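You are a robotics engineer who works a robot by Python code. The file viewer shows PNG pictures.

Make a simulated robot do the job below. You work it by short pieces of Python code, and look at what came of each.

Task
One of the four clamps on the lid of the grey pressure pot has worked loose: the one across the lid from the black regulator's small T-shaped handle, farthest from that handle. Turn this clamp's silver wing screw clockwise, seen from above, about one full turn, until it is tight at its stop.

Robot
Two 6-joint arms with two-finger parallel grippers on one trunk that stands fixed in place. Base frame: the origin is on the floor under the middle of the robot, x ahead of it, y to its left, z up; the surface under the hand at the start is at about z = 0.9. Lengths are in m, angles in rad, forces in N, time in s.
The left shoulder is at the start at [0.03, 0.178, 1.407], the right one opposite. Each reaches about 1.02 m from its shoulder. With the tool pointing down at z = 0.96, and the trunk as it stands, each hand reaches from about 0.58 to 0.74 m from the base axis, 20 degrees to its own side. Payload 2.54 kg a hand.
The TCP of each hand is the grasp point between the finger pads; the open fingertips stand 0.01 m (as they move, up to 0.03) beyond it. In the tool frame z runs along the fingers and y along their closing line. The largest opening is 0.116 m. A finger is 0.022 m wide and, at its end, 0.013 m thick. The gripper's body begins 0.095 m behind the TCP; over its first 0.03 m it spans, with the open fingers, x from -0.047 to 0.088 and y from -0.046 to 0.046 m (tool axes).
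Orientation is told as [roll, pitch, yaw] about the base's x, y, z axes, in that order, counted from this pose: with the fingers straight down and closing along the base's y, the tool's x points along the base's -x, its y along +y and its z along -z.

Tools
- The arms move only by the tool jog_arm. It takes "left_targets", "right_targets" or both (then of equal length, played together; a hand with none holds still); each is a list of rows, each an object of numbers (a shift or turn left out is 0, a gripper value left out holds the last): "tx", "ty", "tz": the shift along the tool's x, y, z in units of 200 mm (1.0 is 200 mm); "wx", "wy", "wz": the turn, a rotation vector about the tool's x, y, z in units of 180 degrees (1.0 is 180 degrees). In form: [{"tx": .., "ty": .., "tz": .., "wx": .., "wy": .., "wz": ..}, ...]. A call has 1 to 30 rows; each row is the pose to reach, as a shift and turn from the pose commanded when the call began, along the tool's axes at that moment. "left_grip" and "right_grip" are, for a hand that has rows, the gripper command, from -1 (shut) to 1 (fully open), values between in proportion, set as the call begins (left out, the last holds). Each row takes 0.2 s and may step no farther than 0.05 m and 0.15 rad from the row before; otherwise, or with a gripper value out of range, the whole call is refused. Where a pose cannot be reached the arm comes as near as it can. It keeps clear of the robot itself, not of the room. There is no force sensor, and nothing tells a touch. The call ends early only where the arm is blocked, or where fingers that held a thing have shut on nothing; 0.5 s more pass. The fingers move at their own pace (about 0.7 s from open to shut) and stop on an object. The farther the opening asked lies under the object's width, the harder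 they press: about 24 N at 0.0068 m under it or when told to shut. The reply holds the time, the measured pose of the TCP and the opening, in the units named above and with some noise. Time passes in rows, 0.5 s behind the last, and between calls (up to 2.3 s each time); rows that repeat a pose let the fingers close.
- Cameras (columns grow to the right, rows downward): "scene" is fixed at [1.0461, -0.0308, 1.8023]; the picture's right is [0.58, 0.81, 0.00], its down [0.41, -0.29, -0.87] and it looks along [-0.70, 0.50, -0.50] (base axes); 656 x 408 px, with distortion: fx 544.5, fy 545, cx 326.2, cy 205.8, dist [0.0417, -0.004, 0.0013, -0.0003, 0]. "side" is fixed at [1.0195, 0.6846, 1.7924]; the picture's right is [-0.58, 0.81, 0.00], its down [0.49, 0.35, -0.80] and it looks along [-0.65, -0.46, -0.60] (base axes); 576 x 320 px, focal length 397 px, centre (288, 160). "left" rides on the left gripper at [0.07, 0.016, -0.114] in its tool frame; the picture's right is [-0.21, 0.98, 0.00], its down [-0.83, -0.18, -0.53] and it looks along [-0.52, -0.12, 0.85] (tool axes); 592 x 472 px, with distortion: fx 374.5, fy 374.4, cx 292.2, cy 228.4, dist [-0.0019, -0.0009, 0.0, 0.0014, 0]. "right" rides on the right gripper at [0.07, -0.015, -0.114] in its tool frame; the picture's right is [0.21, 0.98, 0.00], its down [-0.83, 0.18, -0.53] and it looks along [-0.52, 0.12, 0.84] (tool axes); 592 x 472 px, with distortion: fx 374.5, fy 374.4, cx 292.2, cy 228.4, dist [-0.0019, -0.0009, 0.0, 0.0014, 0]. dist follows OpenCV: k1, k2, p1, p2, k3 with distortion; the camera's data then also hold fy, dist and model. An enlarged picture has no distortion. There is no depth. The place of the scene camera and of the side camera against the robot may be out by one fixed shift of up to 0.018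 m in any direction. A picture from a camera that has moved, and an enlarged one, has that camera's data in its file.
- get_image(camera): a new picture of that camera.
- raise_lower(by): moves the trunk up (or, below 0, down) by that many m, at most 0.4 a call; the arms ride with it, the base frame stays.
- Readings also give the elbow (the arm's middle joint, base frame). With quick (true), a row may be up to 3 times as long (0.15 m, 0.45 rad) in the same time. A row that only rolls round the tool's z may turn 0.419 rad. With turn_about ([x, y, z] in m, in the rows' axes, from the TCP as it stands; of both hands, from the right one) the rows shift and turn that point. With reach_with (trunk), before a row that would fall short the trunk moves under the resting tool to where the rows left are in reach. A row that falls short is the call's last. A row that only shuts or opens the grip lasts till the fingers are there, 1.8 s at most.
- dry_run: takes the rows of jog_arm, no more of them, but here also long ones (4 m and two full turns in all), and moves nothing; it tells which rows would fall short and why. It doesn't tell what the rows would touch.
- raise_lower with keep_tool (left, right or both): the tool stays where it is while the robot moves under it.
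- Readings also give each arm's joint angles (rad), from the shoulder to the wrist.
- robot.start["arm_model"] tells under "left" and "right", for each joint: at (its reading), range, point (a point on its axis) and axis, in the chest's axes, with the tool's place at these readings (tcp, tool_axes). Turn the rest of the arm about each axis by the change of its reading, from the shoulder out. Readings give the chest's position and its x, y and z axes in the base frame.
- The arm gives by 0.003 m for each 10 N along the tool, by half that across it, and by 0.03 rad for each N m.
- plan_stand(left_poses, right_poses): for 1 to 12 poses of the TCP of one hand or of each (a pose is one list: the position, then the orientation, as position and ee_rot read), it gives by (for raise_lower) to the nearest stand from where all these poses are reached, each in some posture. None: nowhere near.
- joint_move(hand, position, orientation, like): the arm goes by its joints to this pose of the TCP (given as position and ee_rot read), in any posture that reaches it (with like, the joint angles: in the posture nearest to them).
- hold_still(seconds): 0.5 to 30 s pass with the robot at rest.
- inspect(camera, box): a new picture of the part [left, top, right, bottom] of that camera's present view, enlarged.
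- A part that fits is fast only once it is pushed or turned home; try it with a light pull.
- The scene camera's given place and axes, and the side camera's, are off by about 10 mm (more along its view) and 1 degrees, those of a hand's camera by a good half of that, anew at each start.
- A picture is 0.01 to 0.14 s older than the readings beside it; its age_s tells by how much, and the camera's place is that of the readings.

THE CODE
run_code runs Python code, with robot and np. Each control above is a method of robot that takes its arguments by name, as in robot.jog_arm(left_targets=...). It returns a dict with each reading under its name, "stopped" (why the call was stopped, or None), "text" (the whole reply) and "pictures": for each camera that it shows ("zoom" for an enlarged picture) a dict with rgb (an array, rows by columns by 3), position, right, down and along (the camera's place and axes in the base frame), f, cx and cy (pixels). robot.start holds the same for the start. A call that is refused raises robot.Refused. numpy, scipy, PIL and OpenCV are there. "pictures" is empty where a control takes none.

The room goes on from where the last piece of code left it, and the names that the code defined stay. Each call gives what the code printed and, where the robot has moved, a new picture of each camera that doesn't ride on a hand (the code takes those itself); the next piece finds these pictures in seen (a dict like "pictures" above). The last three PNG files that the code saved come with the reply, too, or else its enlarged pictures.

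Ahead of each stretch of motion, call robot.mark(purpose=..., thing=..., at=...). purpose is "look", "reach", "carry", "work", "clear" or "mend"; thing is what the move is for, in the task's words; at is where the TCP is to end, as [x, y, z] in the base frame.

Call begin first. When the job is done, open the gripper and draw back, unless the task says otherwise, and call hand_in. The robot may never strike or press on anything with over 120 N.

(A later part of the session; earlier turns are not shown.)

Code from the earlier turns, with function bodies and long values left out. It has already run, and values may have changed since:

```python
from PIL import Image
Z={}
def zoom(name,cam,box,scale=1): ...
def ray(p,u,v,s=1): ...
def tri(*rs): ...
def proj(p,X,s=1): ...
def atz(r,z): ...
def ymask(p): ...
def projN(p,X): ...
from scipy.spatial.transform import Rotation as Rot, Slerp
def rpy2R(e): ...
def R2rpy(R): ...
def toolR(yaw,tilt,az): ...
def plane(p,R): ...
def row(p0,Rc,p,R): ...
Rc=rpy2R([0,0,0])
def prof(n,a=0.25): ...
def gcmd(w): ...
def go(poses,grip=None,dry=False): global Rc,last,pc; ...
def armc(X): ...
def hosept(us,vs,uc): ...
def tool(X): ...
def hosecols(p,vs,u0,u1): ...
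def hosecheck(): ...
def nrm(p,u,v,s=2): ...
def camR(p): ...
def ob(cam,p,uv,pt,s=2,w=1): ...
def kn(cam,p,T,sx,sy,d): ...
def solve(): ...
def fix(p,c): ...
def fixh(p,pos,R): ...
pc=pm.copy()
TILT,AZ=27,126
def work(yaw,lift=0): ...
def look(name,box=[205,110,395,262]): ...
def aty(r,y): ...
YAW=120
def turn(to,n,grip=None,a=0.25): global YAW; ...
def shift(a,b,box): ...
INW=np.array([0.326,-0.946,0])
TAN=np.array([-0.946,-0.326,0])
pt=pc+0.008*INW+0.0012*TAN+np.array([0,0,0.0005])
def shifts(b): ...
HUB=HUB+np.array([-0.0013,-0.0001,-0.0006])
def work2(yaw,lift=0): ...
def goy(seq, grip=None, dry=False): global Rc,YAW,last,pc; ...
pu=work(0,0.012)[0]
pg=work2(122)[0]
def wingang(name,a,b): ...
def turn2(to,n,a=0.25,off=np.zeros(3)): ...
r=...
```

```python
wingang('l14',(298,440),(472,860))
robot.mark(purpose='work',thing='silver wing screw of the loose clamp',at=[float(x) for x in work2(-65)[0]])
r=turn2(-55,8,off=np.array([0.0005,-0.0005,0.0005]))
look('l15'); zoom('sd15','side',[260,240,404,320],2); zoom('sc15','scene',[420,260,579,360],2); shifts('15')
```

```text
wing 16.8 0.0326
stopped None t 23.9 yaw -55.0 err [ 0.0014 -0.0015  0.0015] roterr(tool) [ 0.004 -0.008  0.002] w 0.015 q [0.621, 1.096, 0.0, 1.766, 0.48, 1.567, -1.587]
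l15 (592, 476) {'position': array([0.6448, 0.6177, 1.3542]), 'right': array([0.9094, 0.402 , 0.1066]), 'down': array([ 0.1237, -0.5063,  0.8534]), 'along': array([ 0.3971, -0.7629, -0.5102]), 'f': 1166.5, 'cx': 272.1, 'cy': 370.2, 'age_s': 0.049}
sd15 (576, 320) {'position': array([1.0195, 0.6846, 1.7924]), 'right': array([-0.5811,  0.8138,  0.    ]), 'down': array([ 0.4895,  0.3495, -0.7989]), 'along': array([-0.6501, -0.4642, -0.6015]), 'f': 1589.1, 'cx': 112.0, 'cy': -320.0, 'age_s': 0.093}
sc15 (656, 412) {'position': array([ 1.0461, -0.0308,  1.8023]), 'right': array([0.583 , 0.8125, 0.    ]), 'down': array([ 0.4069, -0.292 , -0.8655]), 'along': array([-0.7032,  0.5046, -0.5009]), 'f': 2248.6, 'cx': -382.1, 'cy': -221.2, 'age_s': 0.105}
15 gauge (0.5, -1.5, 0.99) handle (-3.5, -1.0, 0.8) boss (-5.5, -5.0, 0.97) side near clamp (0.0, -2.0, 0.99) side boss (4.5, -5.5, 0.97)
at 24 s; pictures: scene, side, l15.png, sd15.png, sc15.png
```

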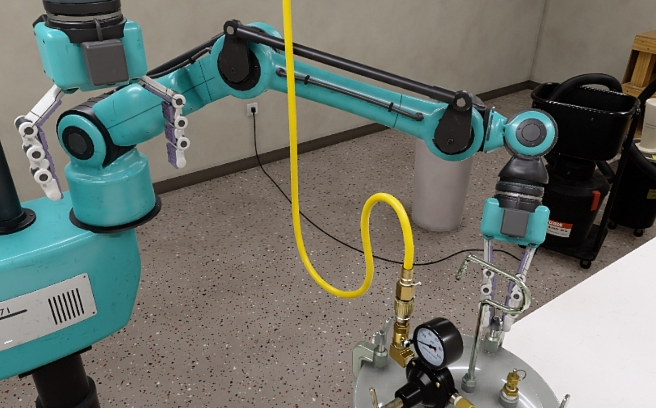

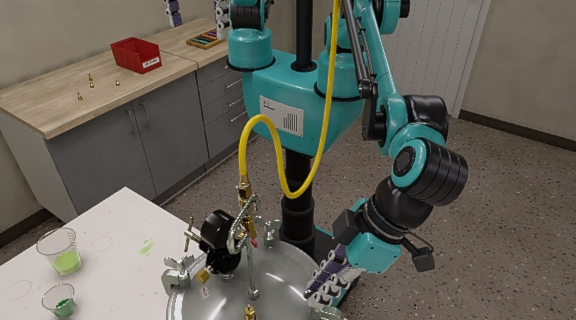

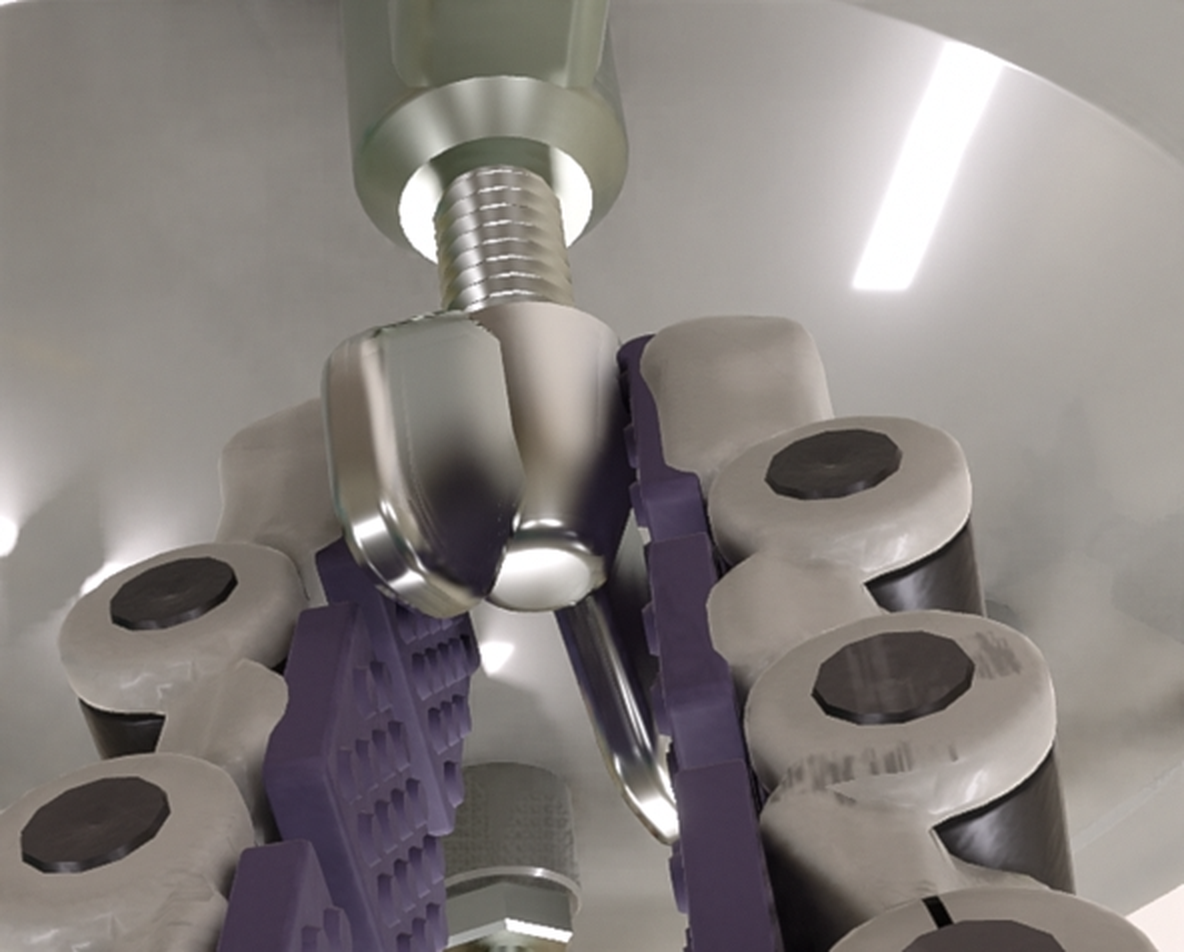

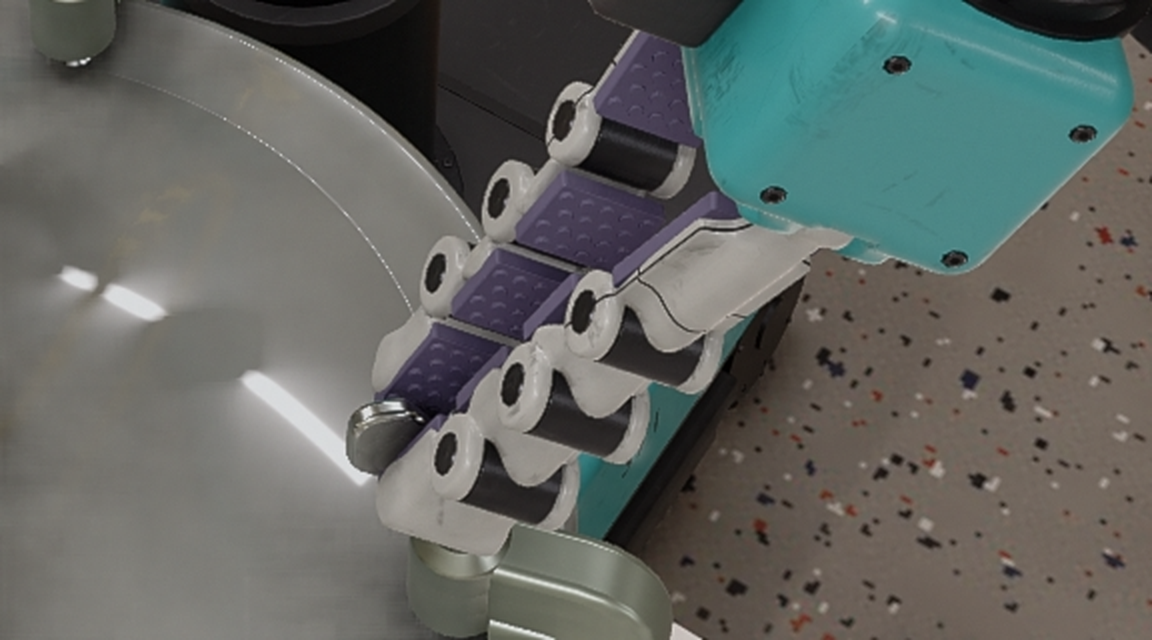

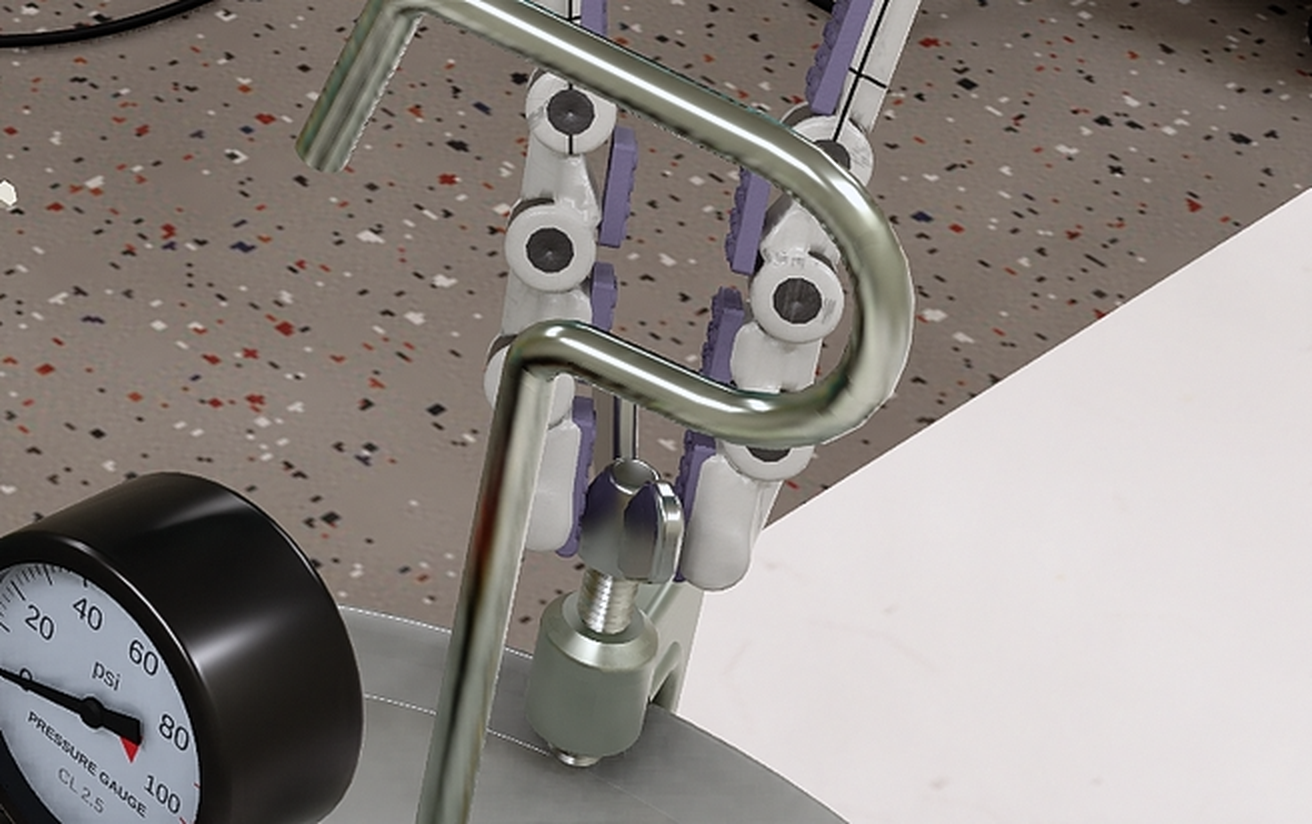

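```python
def wing_side(name,uv):
    p=Z[name]; h=atz(ray(Z['sd13'],467,418,2),1.2740); A=atz(ray(p,*uv,2),1.2848); d=A-h
    print('side wing',round(np.degrees(np.arctan2(d[1],d[0])),1),round(np.linalg.norm(d[:2]),4))
wing_side('sd13',(370,388)); wing_side('sd15',(375,409)); wingang('l15',(405,578),(658,825))
robot.mark(purpose='work',thing='silver wing screw of the loose clamp',at=[float(x) for x in pc])
r=turn2(-83,5)
look('l16'); zoom('sd16','side',[260,240,404,320],2); zoom('sc16','scene',[420,260,579,360],2); shifts('16')
```

```text
side wing -51.5 0.0186
side wing -37.4 0.0186
wing -39.9 0.0344
stopped None t 25.5 yaw -83.0 err [ 0.     -0.0006  0.0019] roterr(tool) [ 0.01  -0.004 -0.011] w 0.0179 q [0.62, 1.094, 0.0, 1.768, 0.471, 1.574, -2.059]
l16 (592, 476) {'position': array([0.6754, 0.6252, 1.3597]), 'right': array([ 0.957 , -0.0278,  0.2889]), 'down': array([-0.2495, -0.5871,  0.7701]), 'along': array([ 0.1482, -0.8091, -0.5687]), 'f': 1166.5, 'cx': 272.1, 'cy': 370.2, 'age_s': 0.018}
sd16 (576, 320) {'position': array([1.0195, 0.6846, 1.7924]), 'right': array([-0.5811,  0.8138,  0.    ]), 'down': array([ 0.4895,  0.3495, -0.7989]), 'along': array([-0.6501, -0.4642, -0.6015]), 'f': 1589.1, 'cx': 112.0, 'cy': -320.0, 'age_s': 0.096}
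sc16 (656, 412) {'position': array([ 1.0461, -0.0308,  1.8023]), 'right': array([0.583 , 0.8125, 0.    ]), 'down': array([ 0.4069, -0.292 , -0.8655]), 'along': array([-0.7032,  0.5046, -0.5009]), 'f': 2248.6, 'cx': -382.1, 'cy': -221.2, 'age_s': 0.108}
16 gauge (0.5, -1.5, 0.99) handle (-3.5, -1.0, 0.82) boss (-5.5, -5.0, 0.98) side near clamp (0.0, -2.0, 0.99) side boss (4.5, -5.5, 0.97)
at 26 s; pictures: scene, side, l16.png, sd16.png, sc16.png
```

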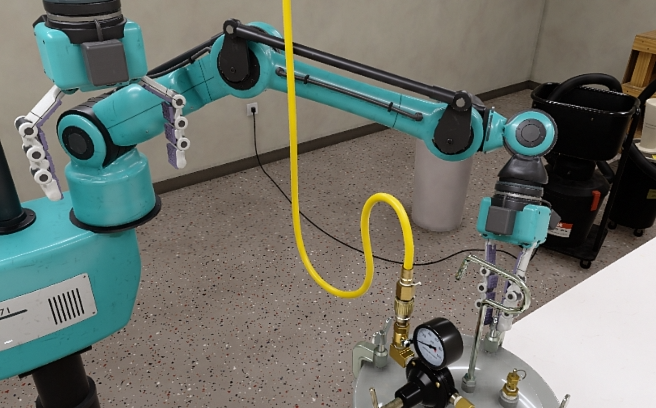

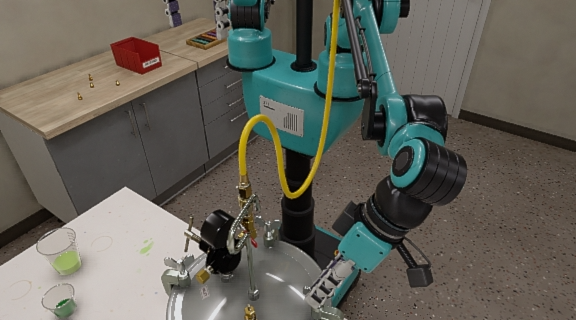

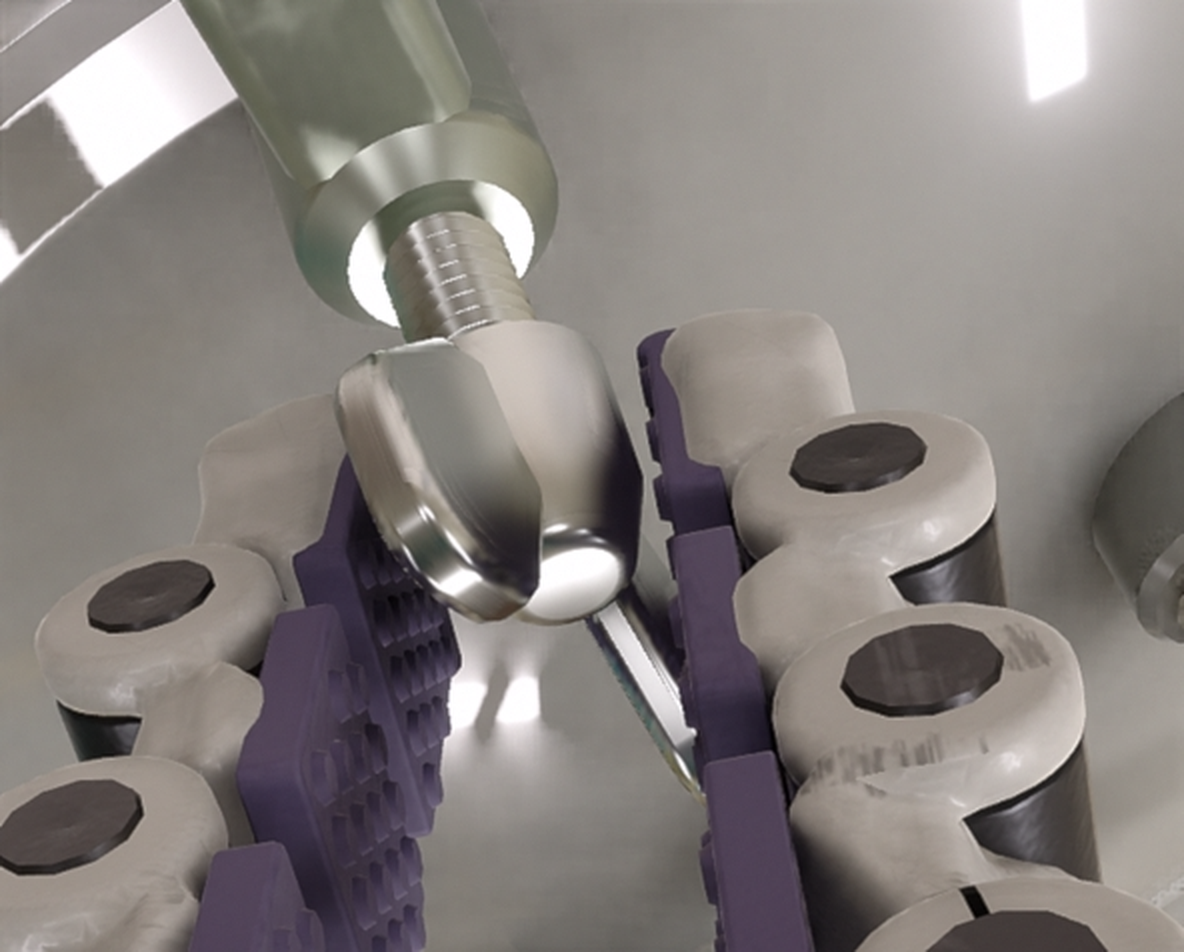

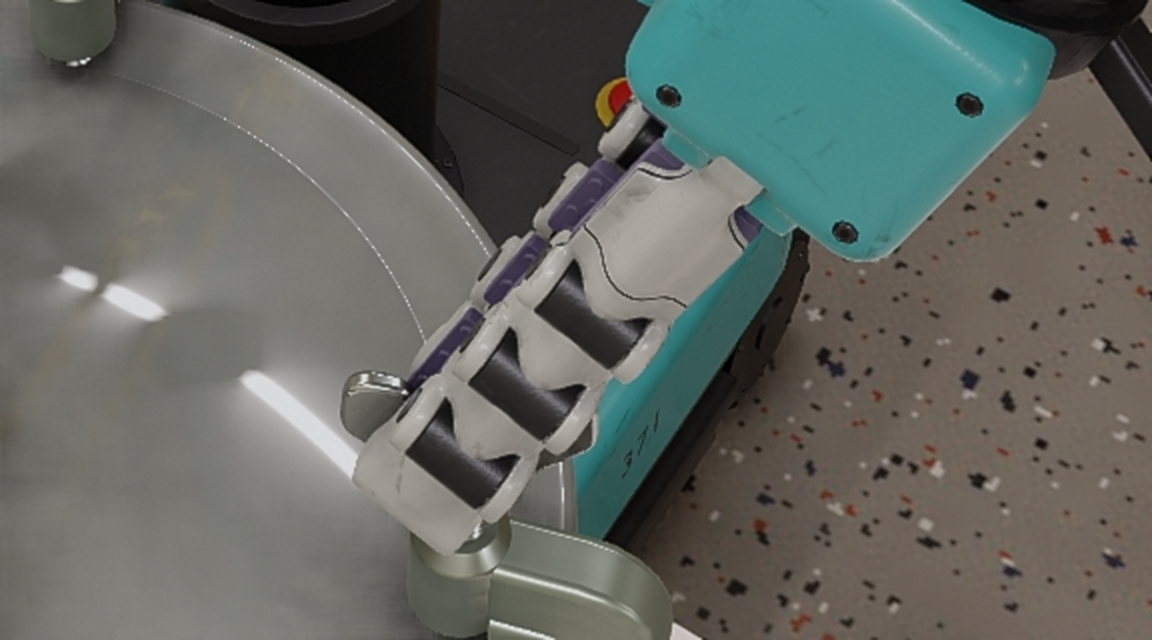

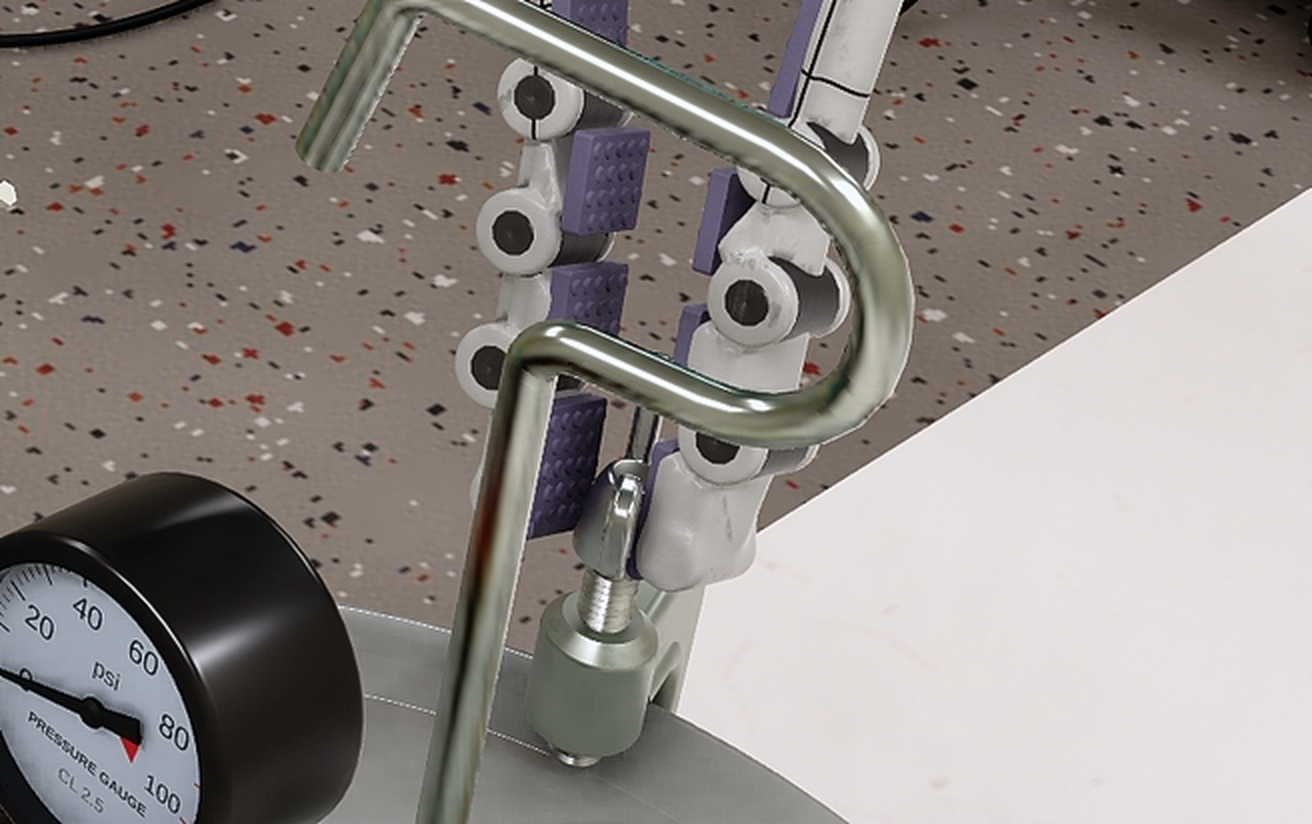

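```python
wing_side('sd16',(372,378))
zoom('sdA','side',[280,275,361,320],2)
robot.mark(purpose='work',thing='silver wing screw of the loose clamp',at=[float(x) for x in pc])
r=turn2(-91,3)
zoom('sd17','side',[260,240,404,320],2)
zoom('sdB','side',[280,275,361,320],2); look('l17'); zoom('sc17','scene',[420,260,579,360],2); shifts('17')
print('wing tip shift px',shift('sdA','sdB',[305,150,390,250]))
```

```text
side wing -58.1 0.0181
sdA (576, 320) {'position': array([1.0195, 0.6846, 1.7924]), 'right': array([-0.5811,  0.8138,  0.    ]), 'down': array([ 0.4895,  0.3495, -0.7989]), 'along': array([-0.6501, -0.4642, -0.6015]), 'f': 2825.1, 'cx': 56.9, 'cy': -817.8, 'age_s': 0.096}
stopped None t 26.8 yaw -91.0 err [-0.0005  0.0003  0.0021] roterr(tool) [ 0.005 -0.002 -0.014] w 0.0206 q [0.62, 1.091, 0.0, 1.772, 0.469, 1.569, -2.199]
sd17 (576, 320) {'position': array([1.0195, 0.6846, 1.7924]), 'right': array([-0.5811,  0.8138,  0.    ]), 'down': array([ 0.4895,  0.3495, -0.7989]), 'along': array([-0.6501, -0.4642, -0.6015]), 'f': 1589.1, 'cx': 112.0, 'cy': -320.0, 'age_s': 0.065}
sdB (576, 320) {'position': array([1.0195, 0.6846, 1.7924]), 'right': array([-0.5811,  0.8138,  0.    ]), 'down': array([ 0.4895,  0.3495, -0.7989]), 'along': array([-0.6501, -0.4642, -0.6015]), 'f': 2825.1, 'cx': 56.9, 'cy': -817.8, 'age_s': 0.065}
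l17 (592, 476) {'position': array([0.685 , 0.6243, 1.3629]), 'right': array([ 0.9293, -0.1537,  0.3358]), 'down': array([-0.3602, -0.5782,  0.732 ]), 'along': array([ 0.0816, -0.8013, -0.5927]), 'f': 1166.5, 'cx': 272.1, 'cy': 370.2, 'age_s': 0.02}
sc17 (656, 412) {'position': array([ 1.0461, -0.0308,  1.8023]), 'right': array([0.583 , 0.8125, 0.    ]), 'down': array([ 0.4069, -0.292 , -0.8655]), 'along': array([-0.7032,  0.5046, -0.5009]), 'f': 2248.6, 'cx': -382.1, 'cy': -221.2, 'age_s': 0.077}
17 gauge (0.5, -1.5, 0.99) handle (-3.5, -1.0, 0.81) boss (-5.5, -5.0, 0.98) side near clamp (0.0, -2.0, 0.99) side boss (4.5, -5.5, 0.97)
wing tip shift px (0.0, 0.0, 1.0)
at 27 s; pictures: scene, side, sdB.png, l17.png, sc17.png
```

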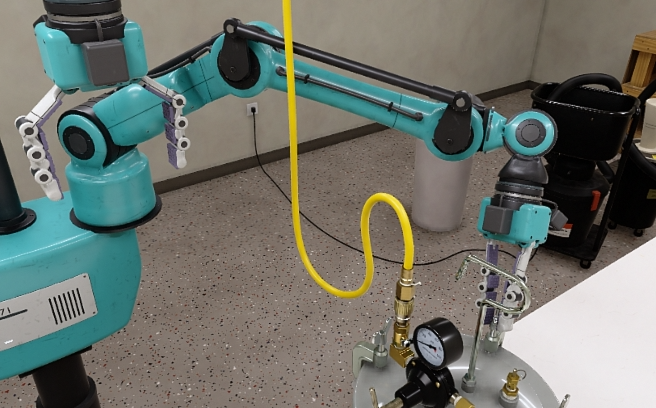

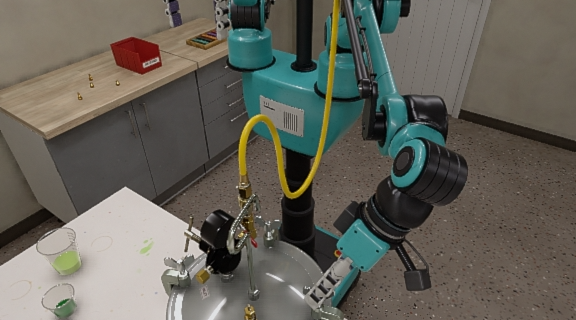

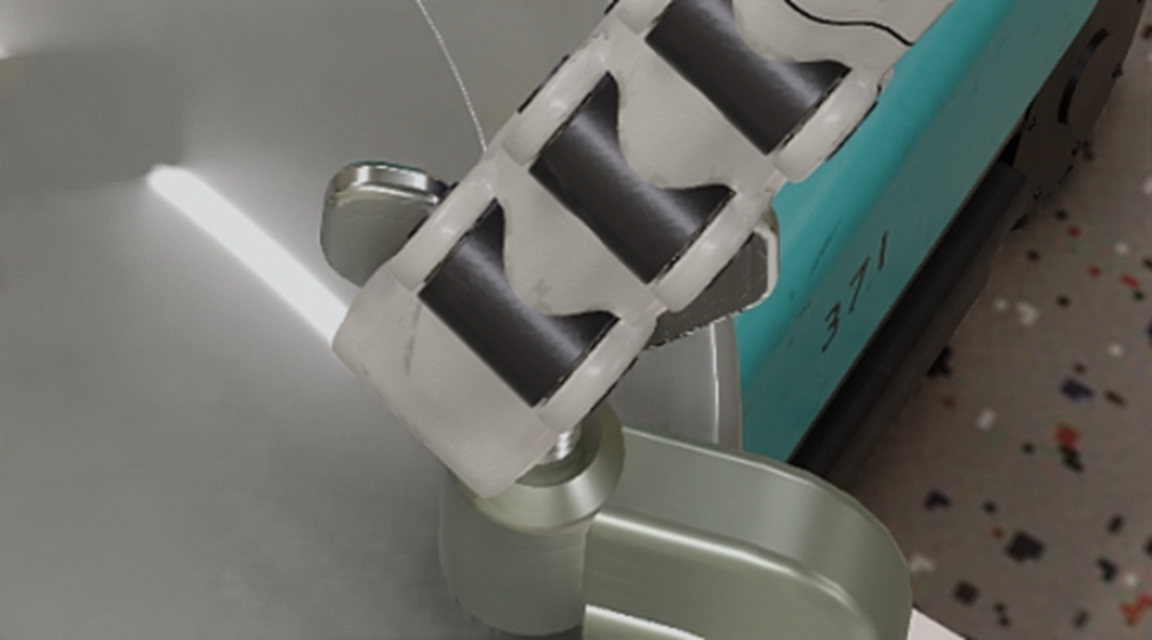

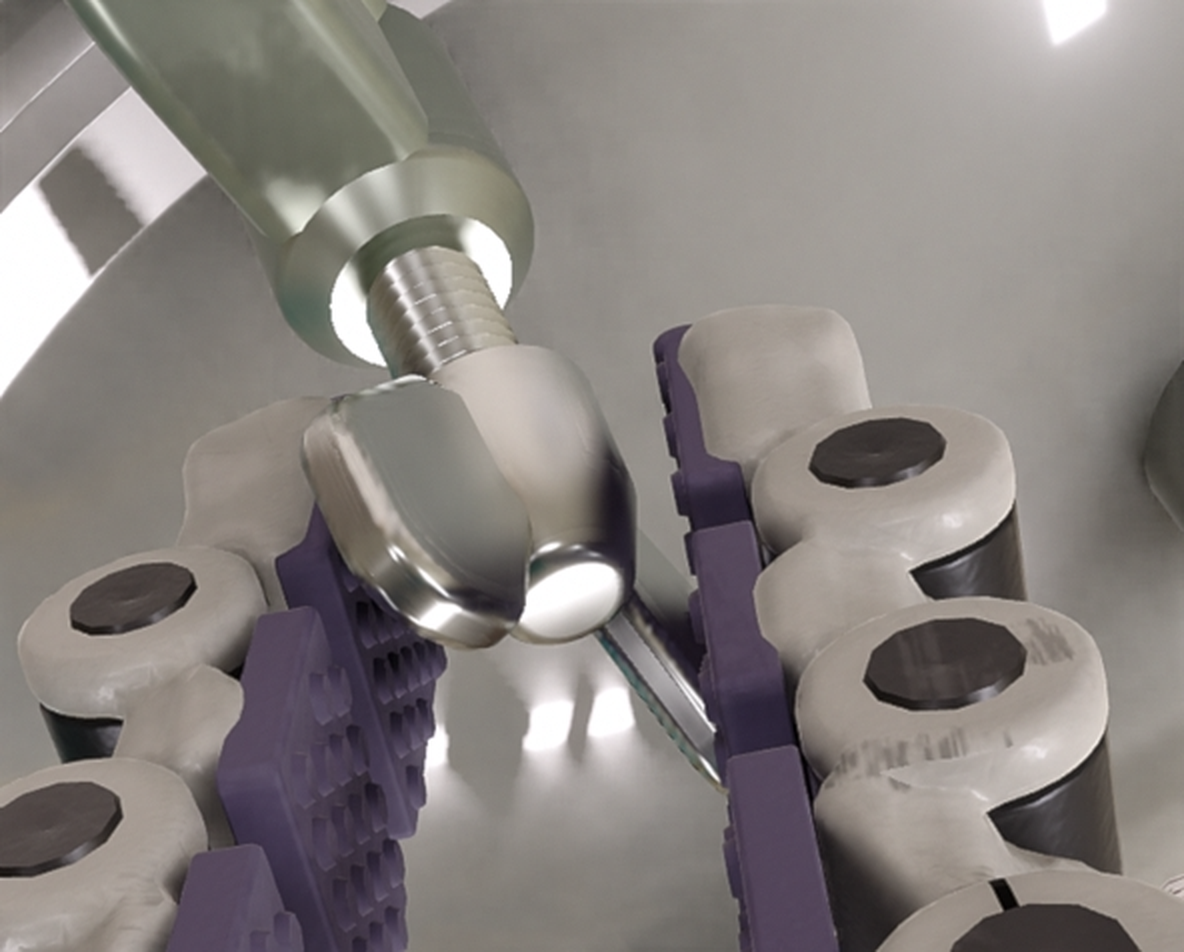

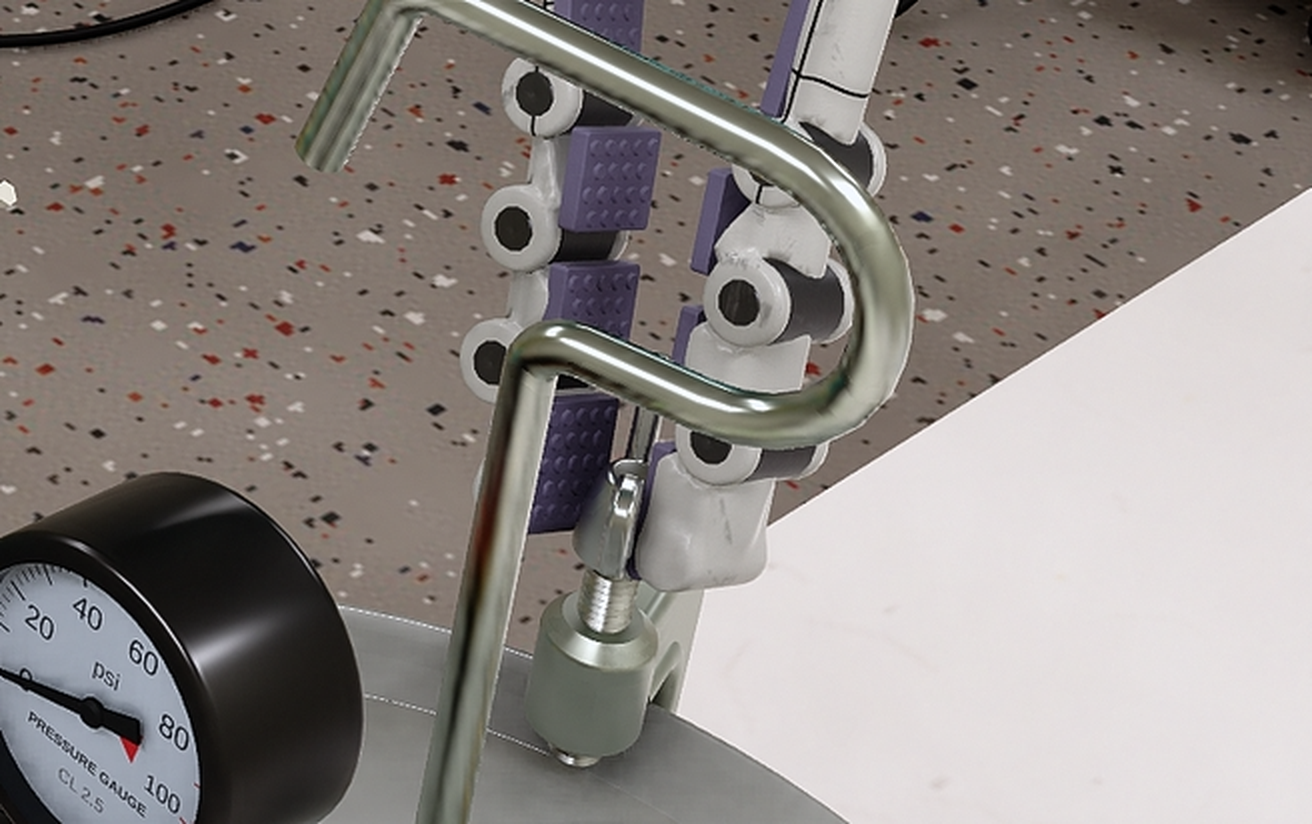

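```python
pe=np.array([0.635,0.545,1.40])
robot.mark(purpose='clear',thing='silver wing screw of the clamp',at=[float(x) for x in pe])
r=goy([(pc,YAW)],grip=gcmd(0.07))
if r['left_grip_width']>0.06:
    p0=pc.copy(); p1=p0-0.07*Rc[:,2]
    seq=[((1-s)**2*p0+2*s*(1-s)*p1+s*s*pe,YAW) for s in prof(8)]
    print([float(plane(p,Rc)['hose']) for p,_ in seq]); d=goy(seq,dry=True); print(d)
    if d.startswith('every'): r=goy(seq)
zoom('sd18','side',[260,240,404,320],2); zoom('sc18','scene',[420,260,579,360],2); shifts('18'); hosecheck()
zoom('sdC','side',[280,275,361,320],2); zoom('scC','scene',[450,300,547,360],2)
print('wing tip shift px',shift('sdA','sdC',[305,150,390,250]))
V4=robot.get_image(camera='left')['pictures']['left']
Image.fromarray(V4['rgb']).resize((1184,944),Image.LANCZOS).save('left.png')
```

```text
stopped None t 27.8 yaw -91.0 err [-0.0009 -0.0008  0.0003] roterr(tool) [-0.001  0.004  0.001] w 0.0701 q [0.62, 1.08, 0.0, 1.787, 0.469, 1.562, -2.21]
[0.0853, 0.0898, 0.0956, 0.1013, 0.1068, 0.1123, 0.1163, 0.1177]
every row is in reach
stopped None t 30.0 yaw -91.0 err [0.0007 0.0008 0.0007] roterr(tool) [-0.003  0.003 -0.002] w 0.0701 q [0.702, 0.887, 0.0, 1.59, 0.469, 1.599, -2.283]
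sd18 (576, 320) {'position': array([1.0195, 0.6846, 1.7924]), 'right': array([-0.5811,  0.8138,  0.    ]), 'down': array([ 0.4895,  0.3495, -0.7989]), 'along': array([-0.6501, -0.4642, -0.6015]), 'f': 1589.1, 'cx': 112.0, 'cy': -320.0, 'age_s': 0.07}
sc18 (656, 412) {'position': array([ 1.0461, -0.0308,  1.8023]), 'right': array([0.583 , 0.8125, 0.    ]), 'down': array([ 0.4069, -0.292 , -0.8655]), 'along': array([-0.7032,  0.5046, -0.5009]), 'f': 2248.6, 'cx': -382.1, 'cy': -221.2, 'age_s': 0.082}
18 gauge (0.5, -1.5, 0.99) handle (-3.0, -1.5, 0.83) boss (-5.5, -5.0, 0.98) side near clamp (-0.5, -2.0, 0.99) side boss (4.5, -5.5, 0.97)
scene [286.58, 287.46, 289.61, 292.86, 295.35] [286.04, 286.96, 289.19, 292.19, 294.63]
side [336.44, 335.42, 331.93, 328.15, 324.83] [336.19, 334.75, 331.75, 327.93, 324.41]
sdC (576, 320) {'position': array([1.0195, 0.6846, 1.7924]), 'right': array([-0.5811,  0.8138,  0.    ]), 'down': array([ 0.4895,  0.3495, -0.7989]), 'along': array([-0.6501, -0.4642, -0.6015]), 'f': 2825.1, 'cx': 56.9, 'cy': -817.8, 'age_s': 0.07}
scC (656, 412) {'position': array([ 1.0461, -0.0308,  1.8023]), 'right': array([0.583 , 0.8125, 0.    ]), 'down': array([ 0.4069, -0.292 , -0.8655]), 'along': array([-0.7032,  0.5046, -0.5009]), 'f': 3721.9, 'cx': -841.6, 'cy': -636.0, 'age_s': 0.082}
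wing tip shift px (0.0, 0.0, 0.98)
at 30 s; pictures: scene, side, sdC.png, scC.png, left.png
```

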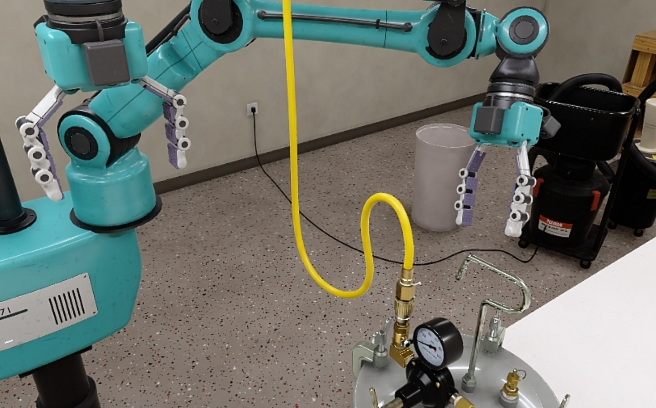

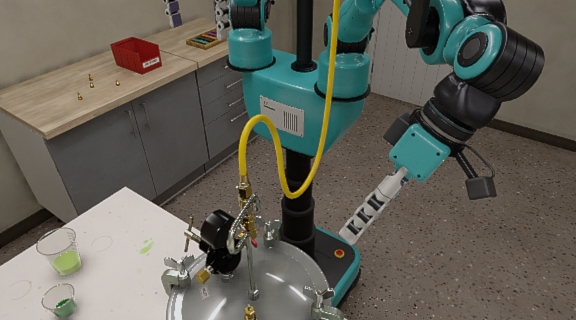

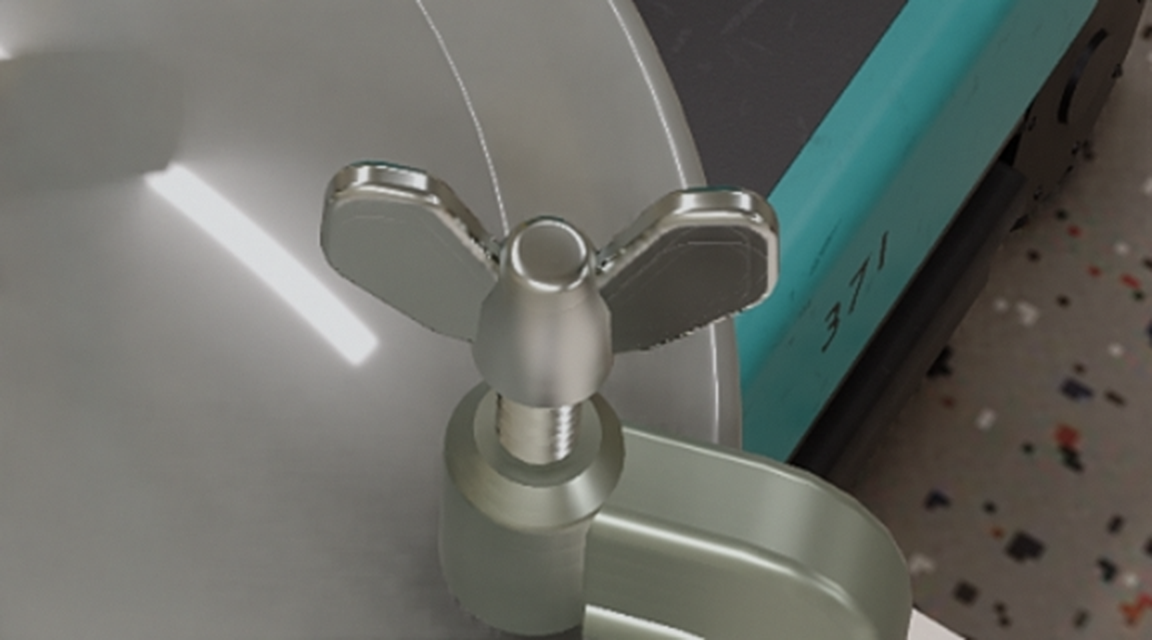

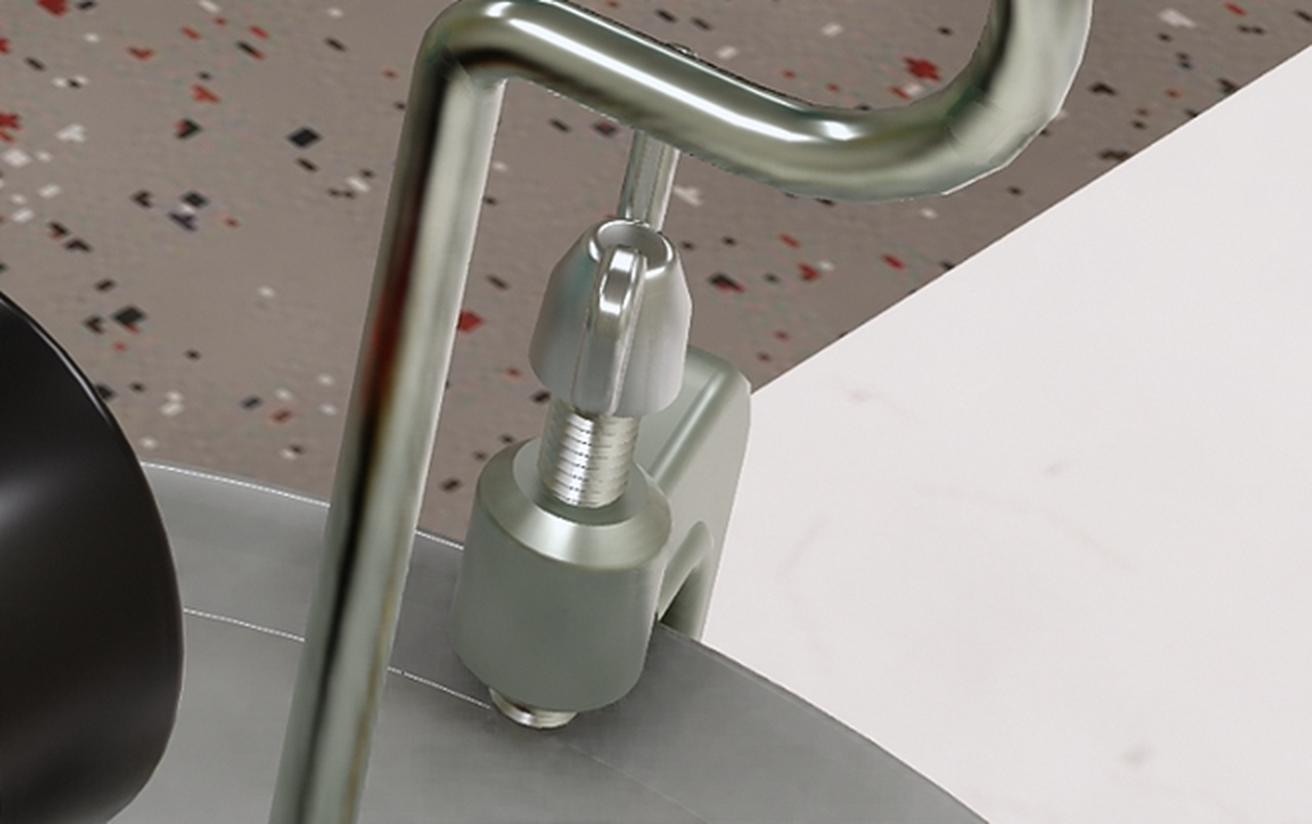

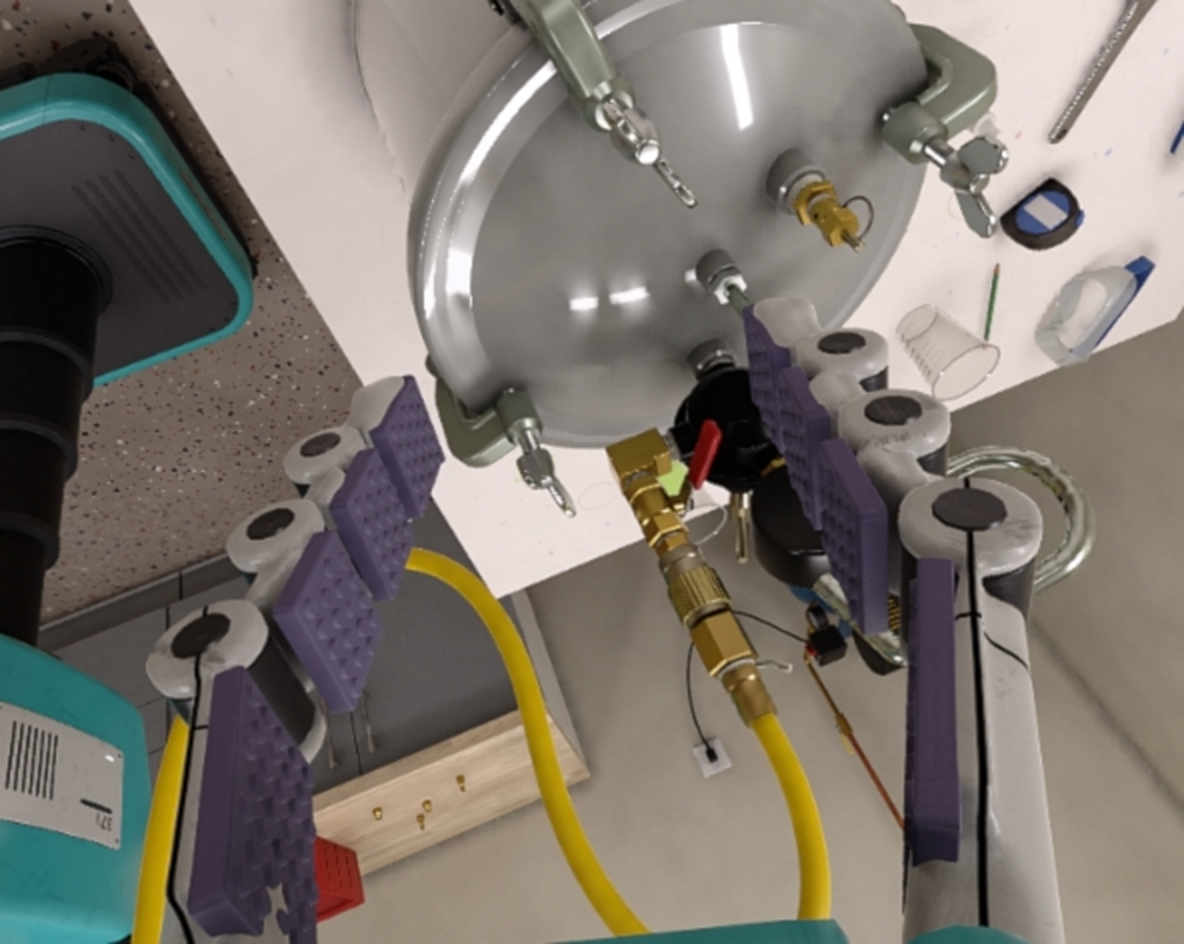

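Request:
hand_in()

```text
Handed in.
```

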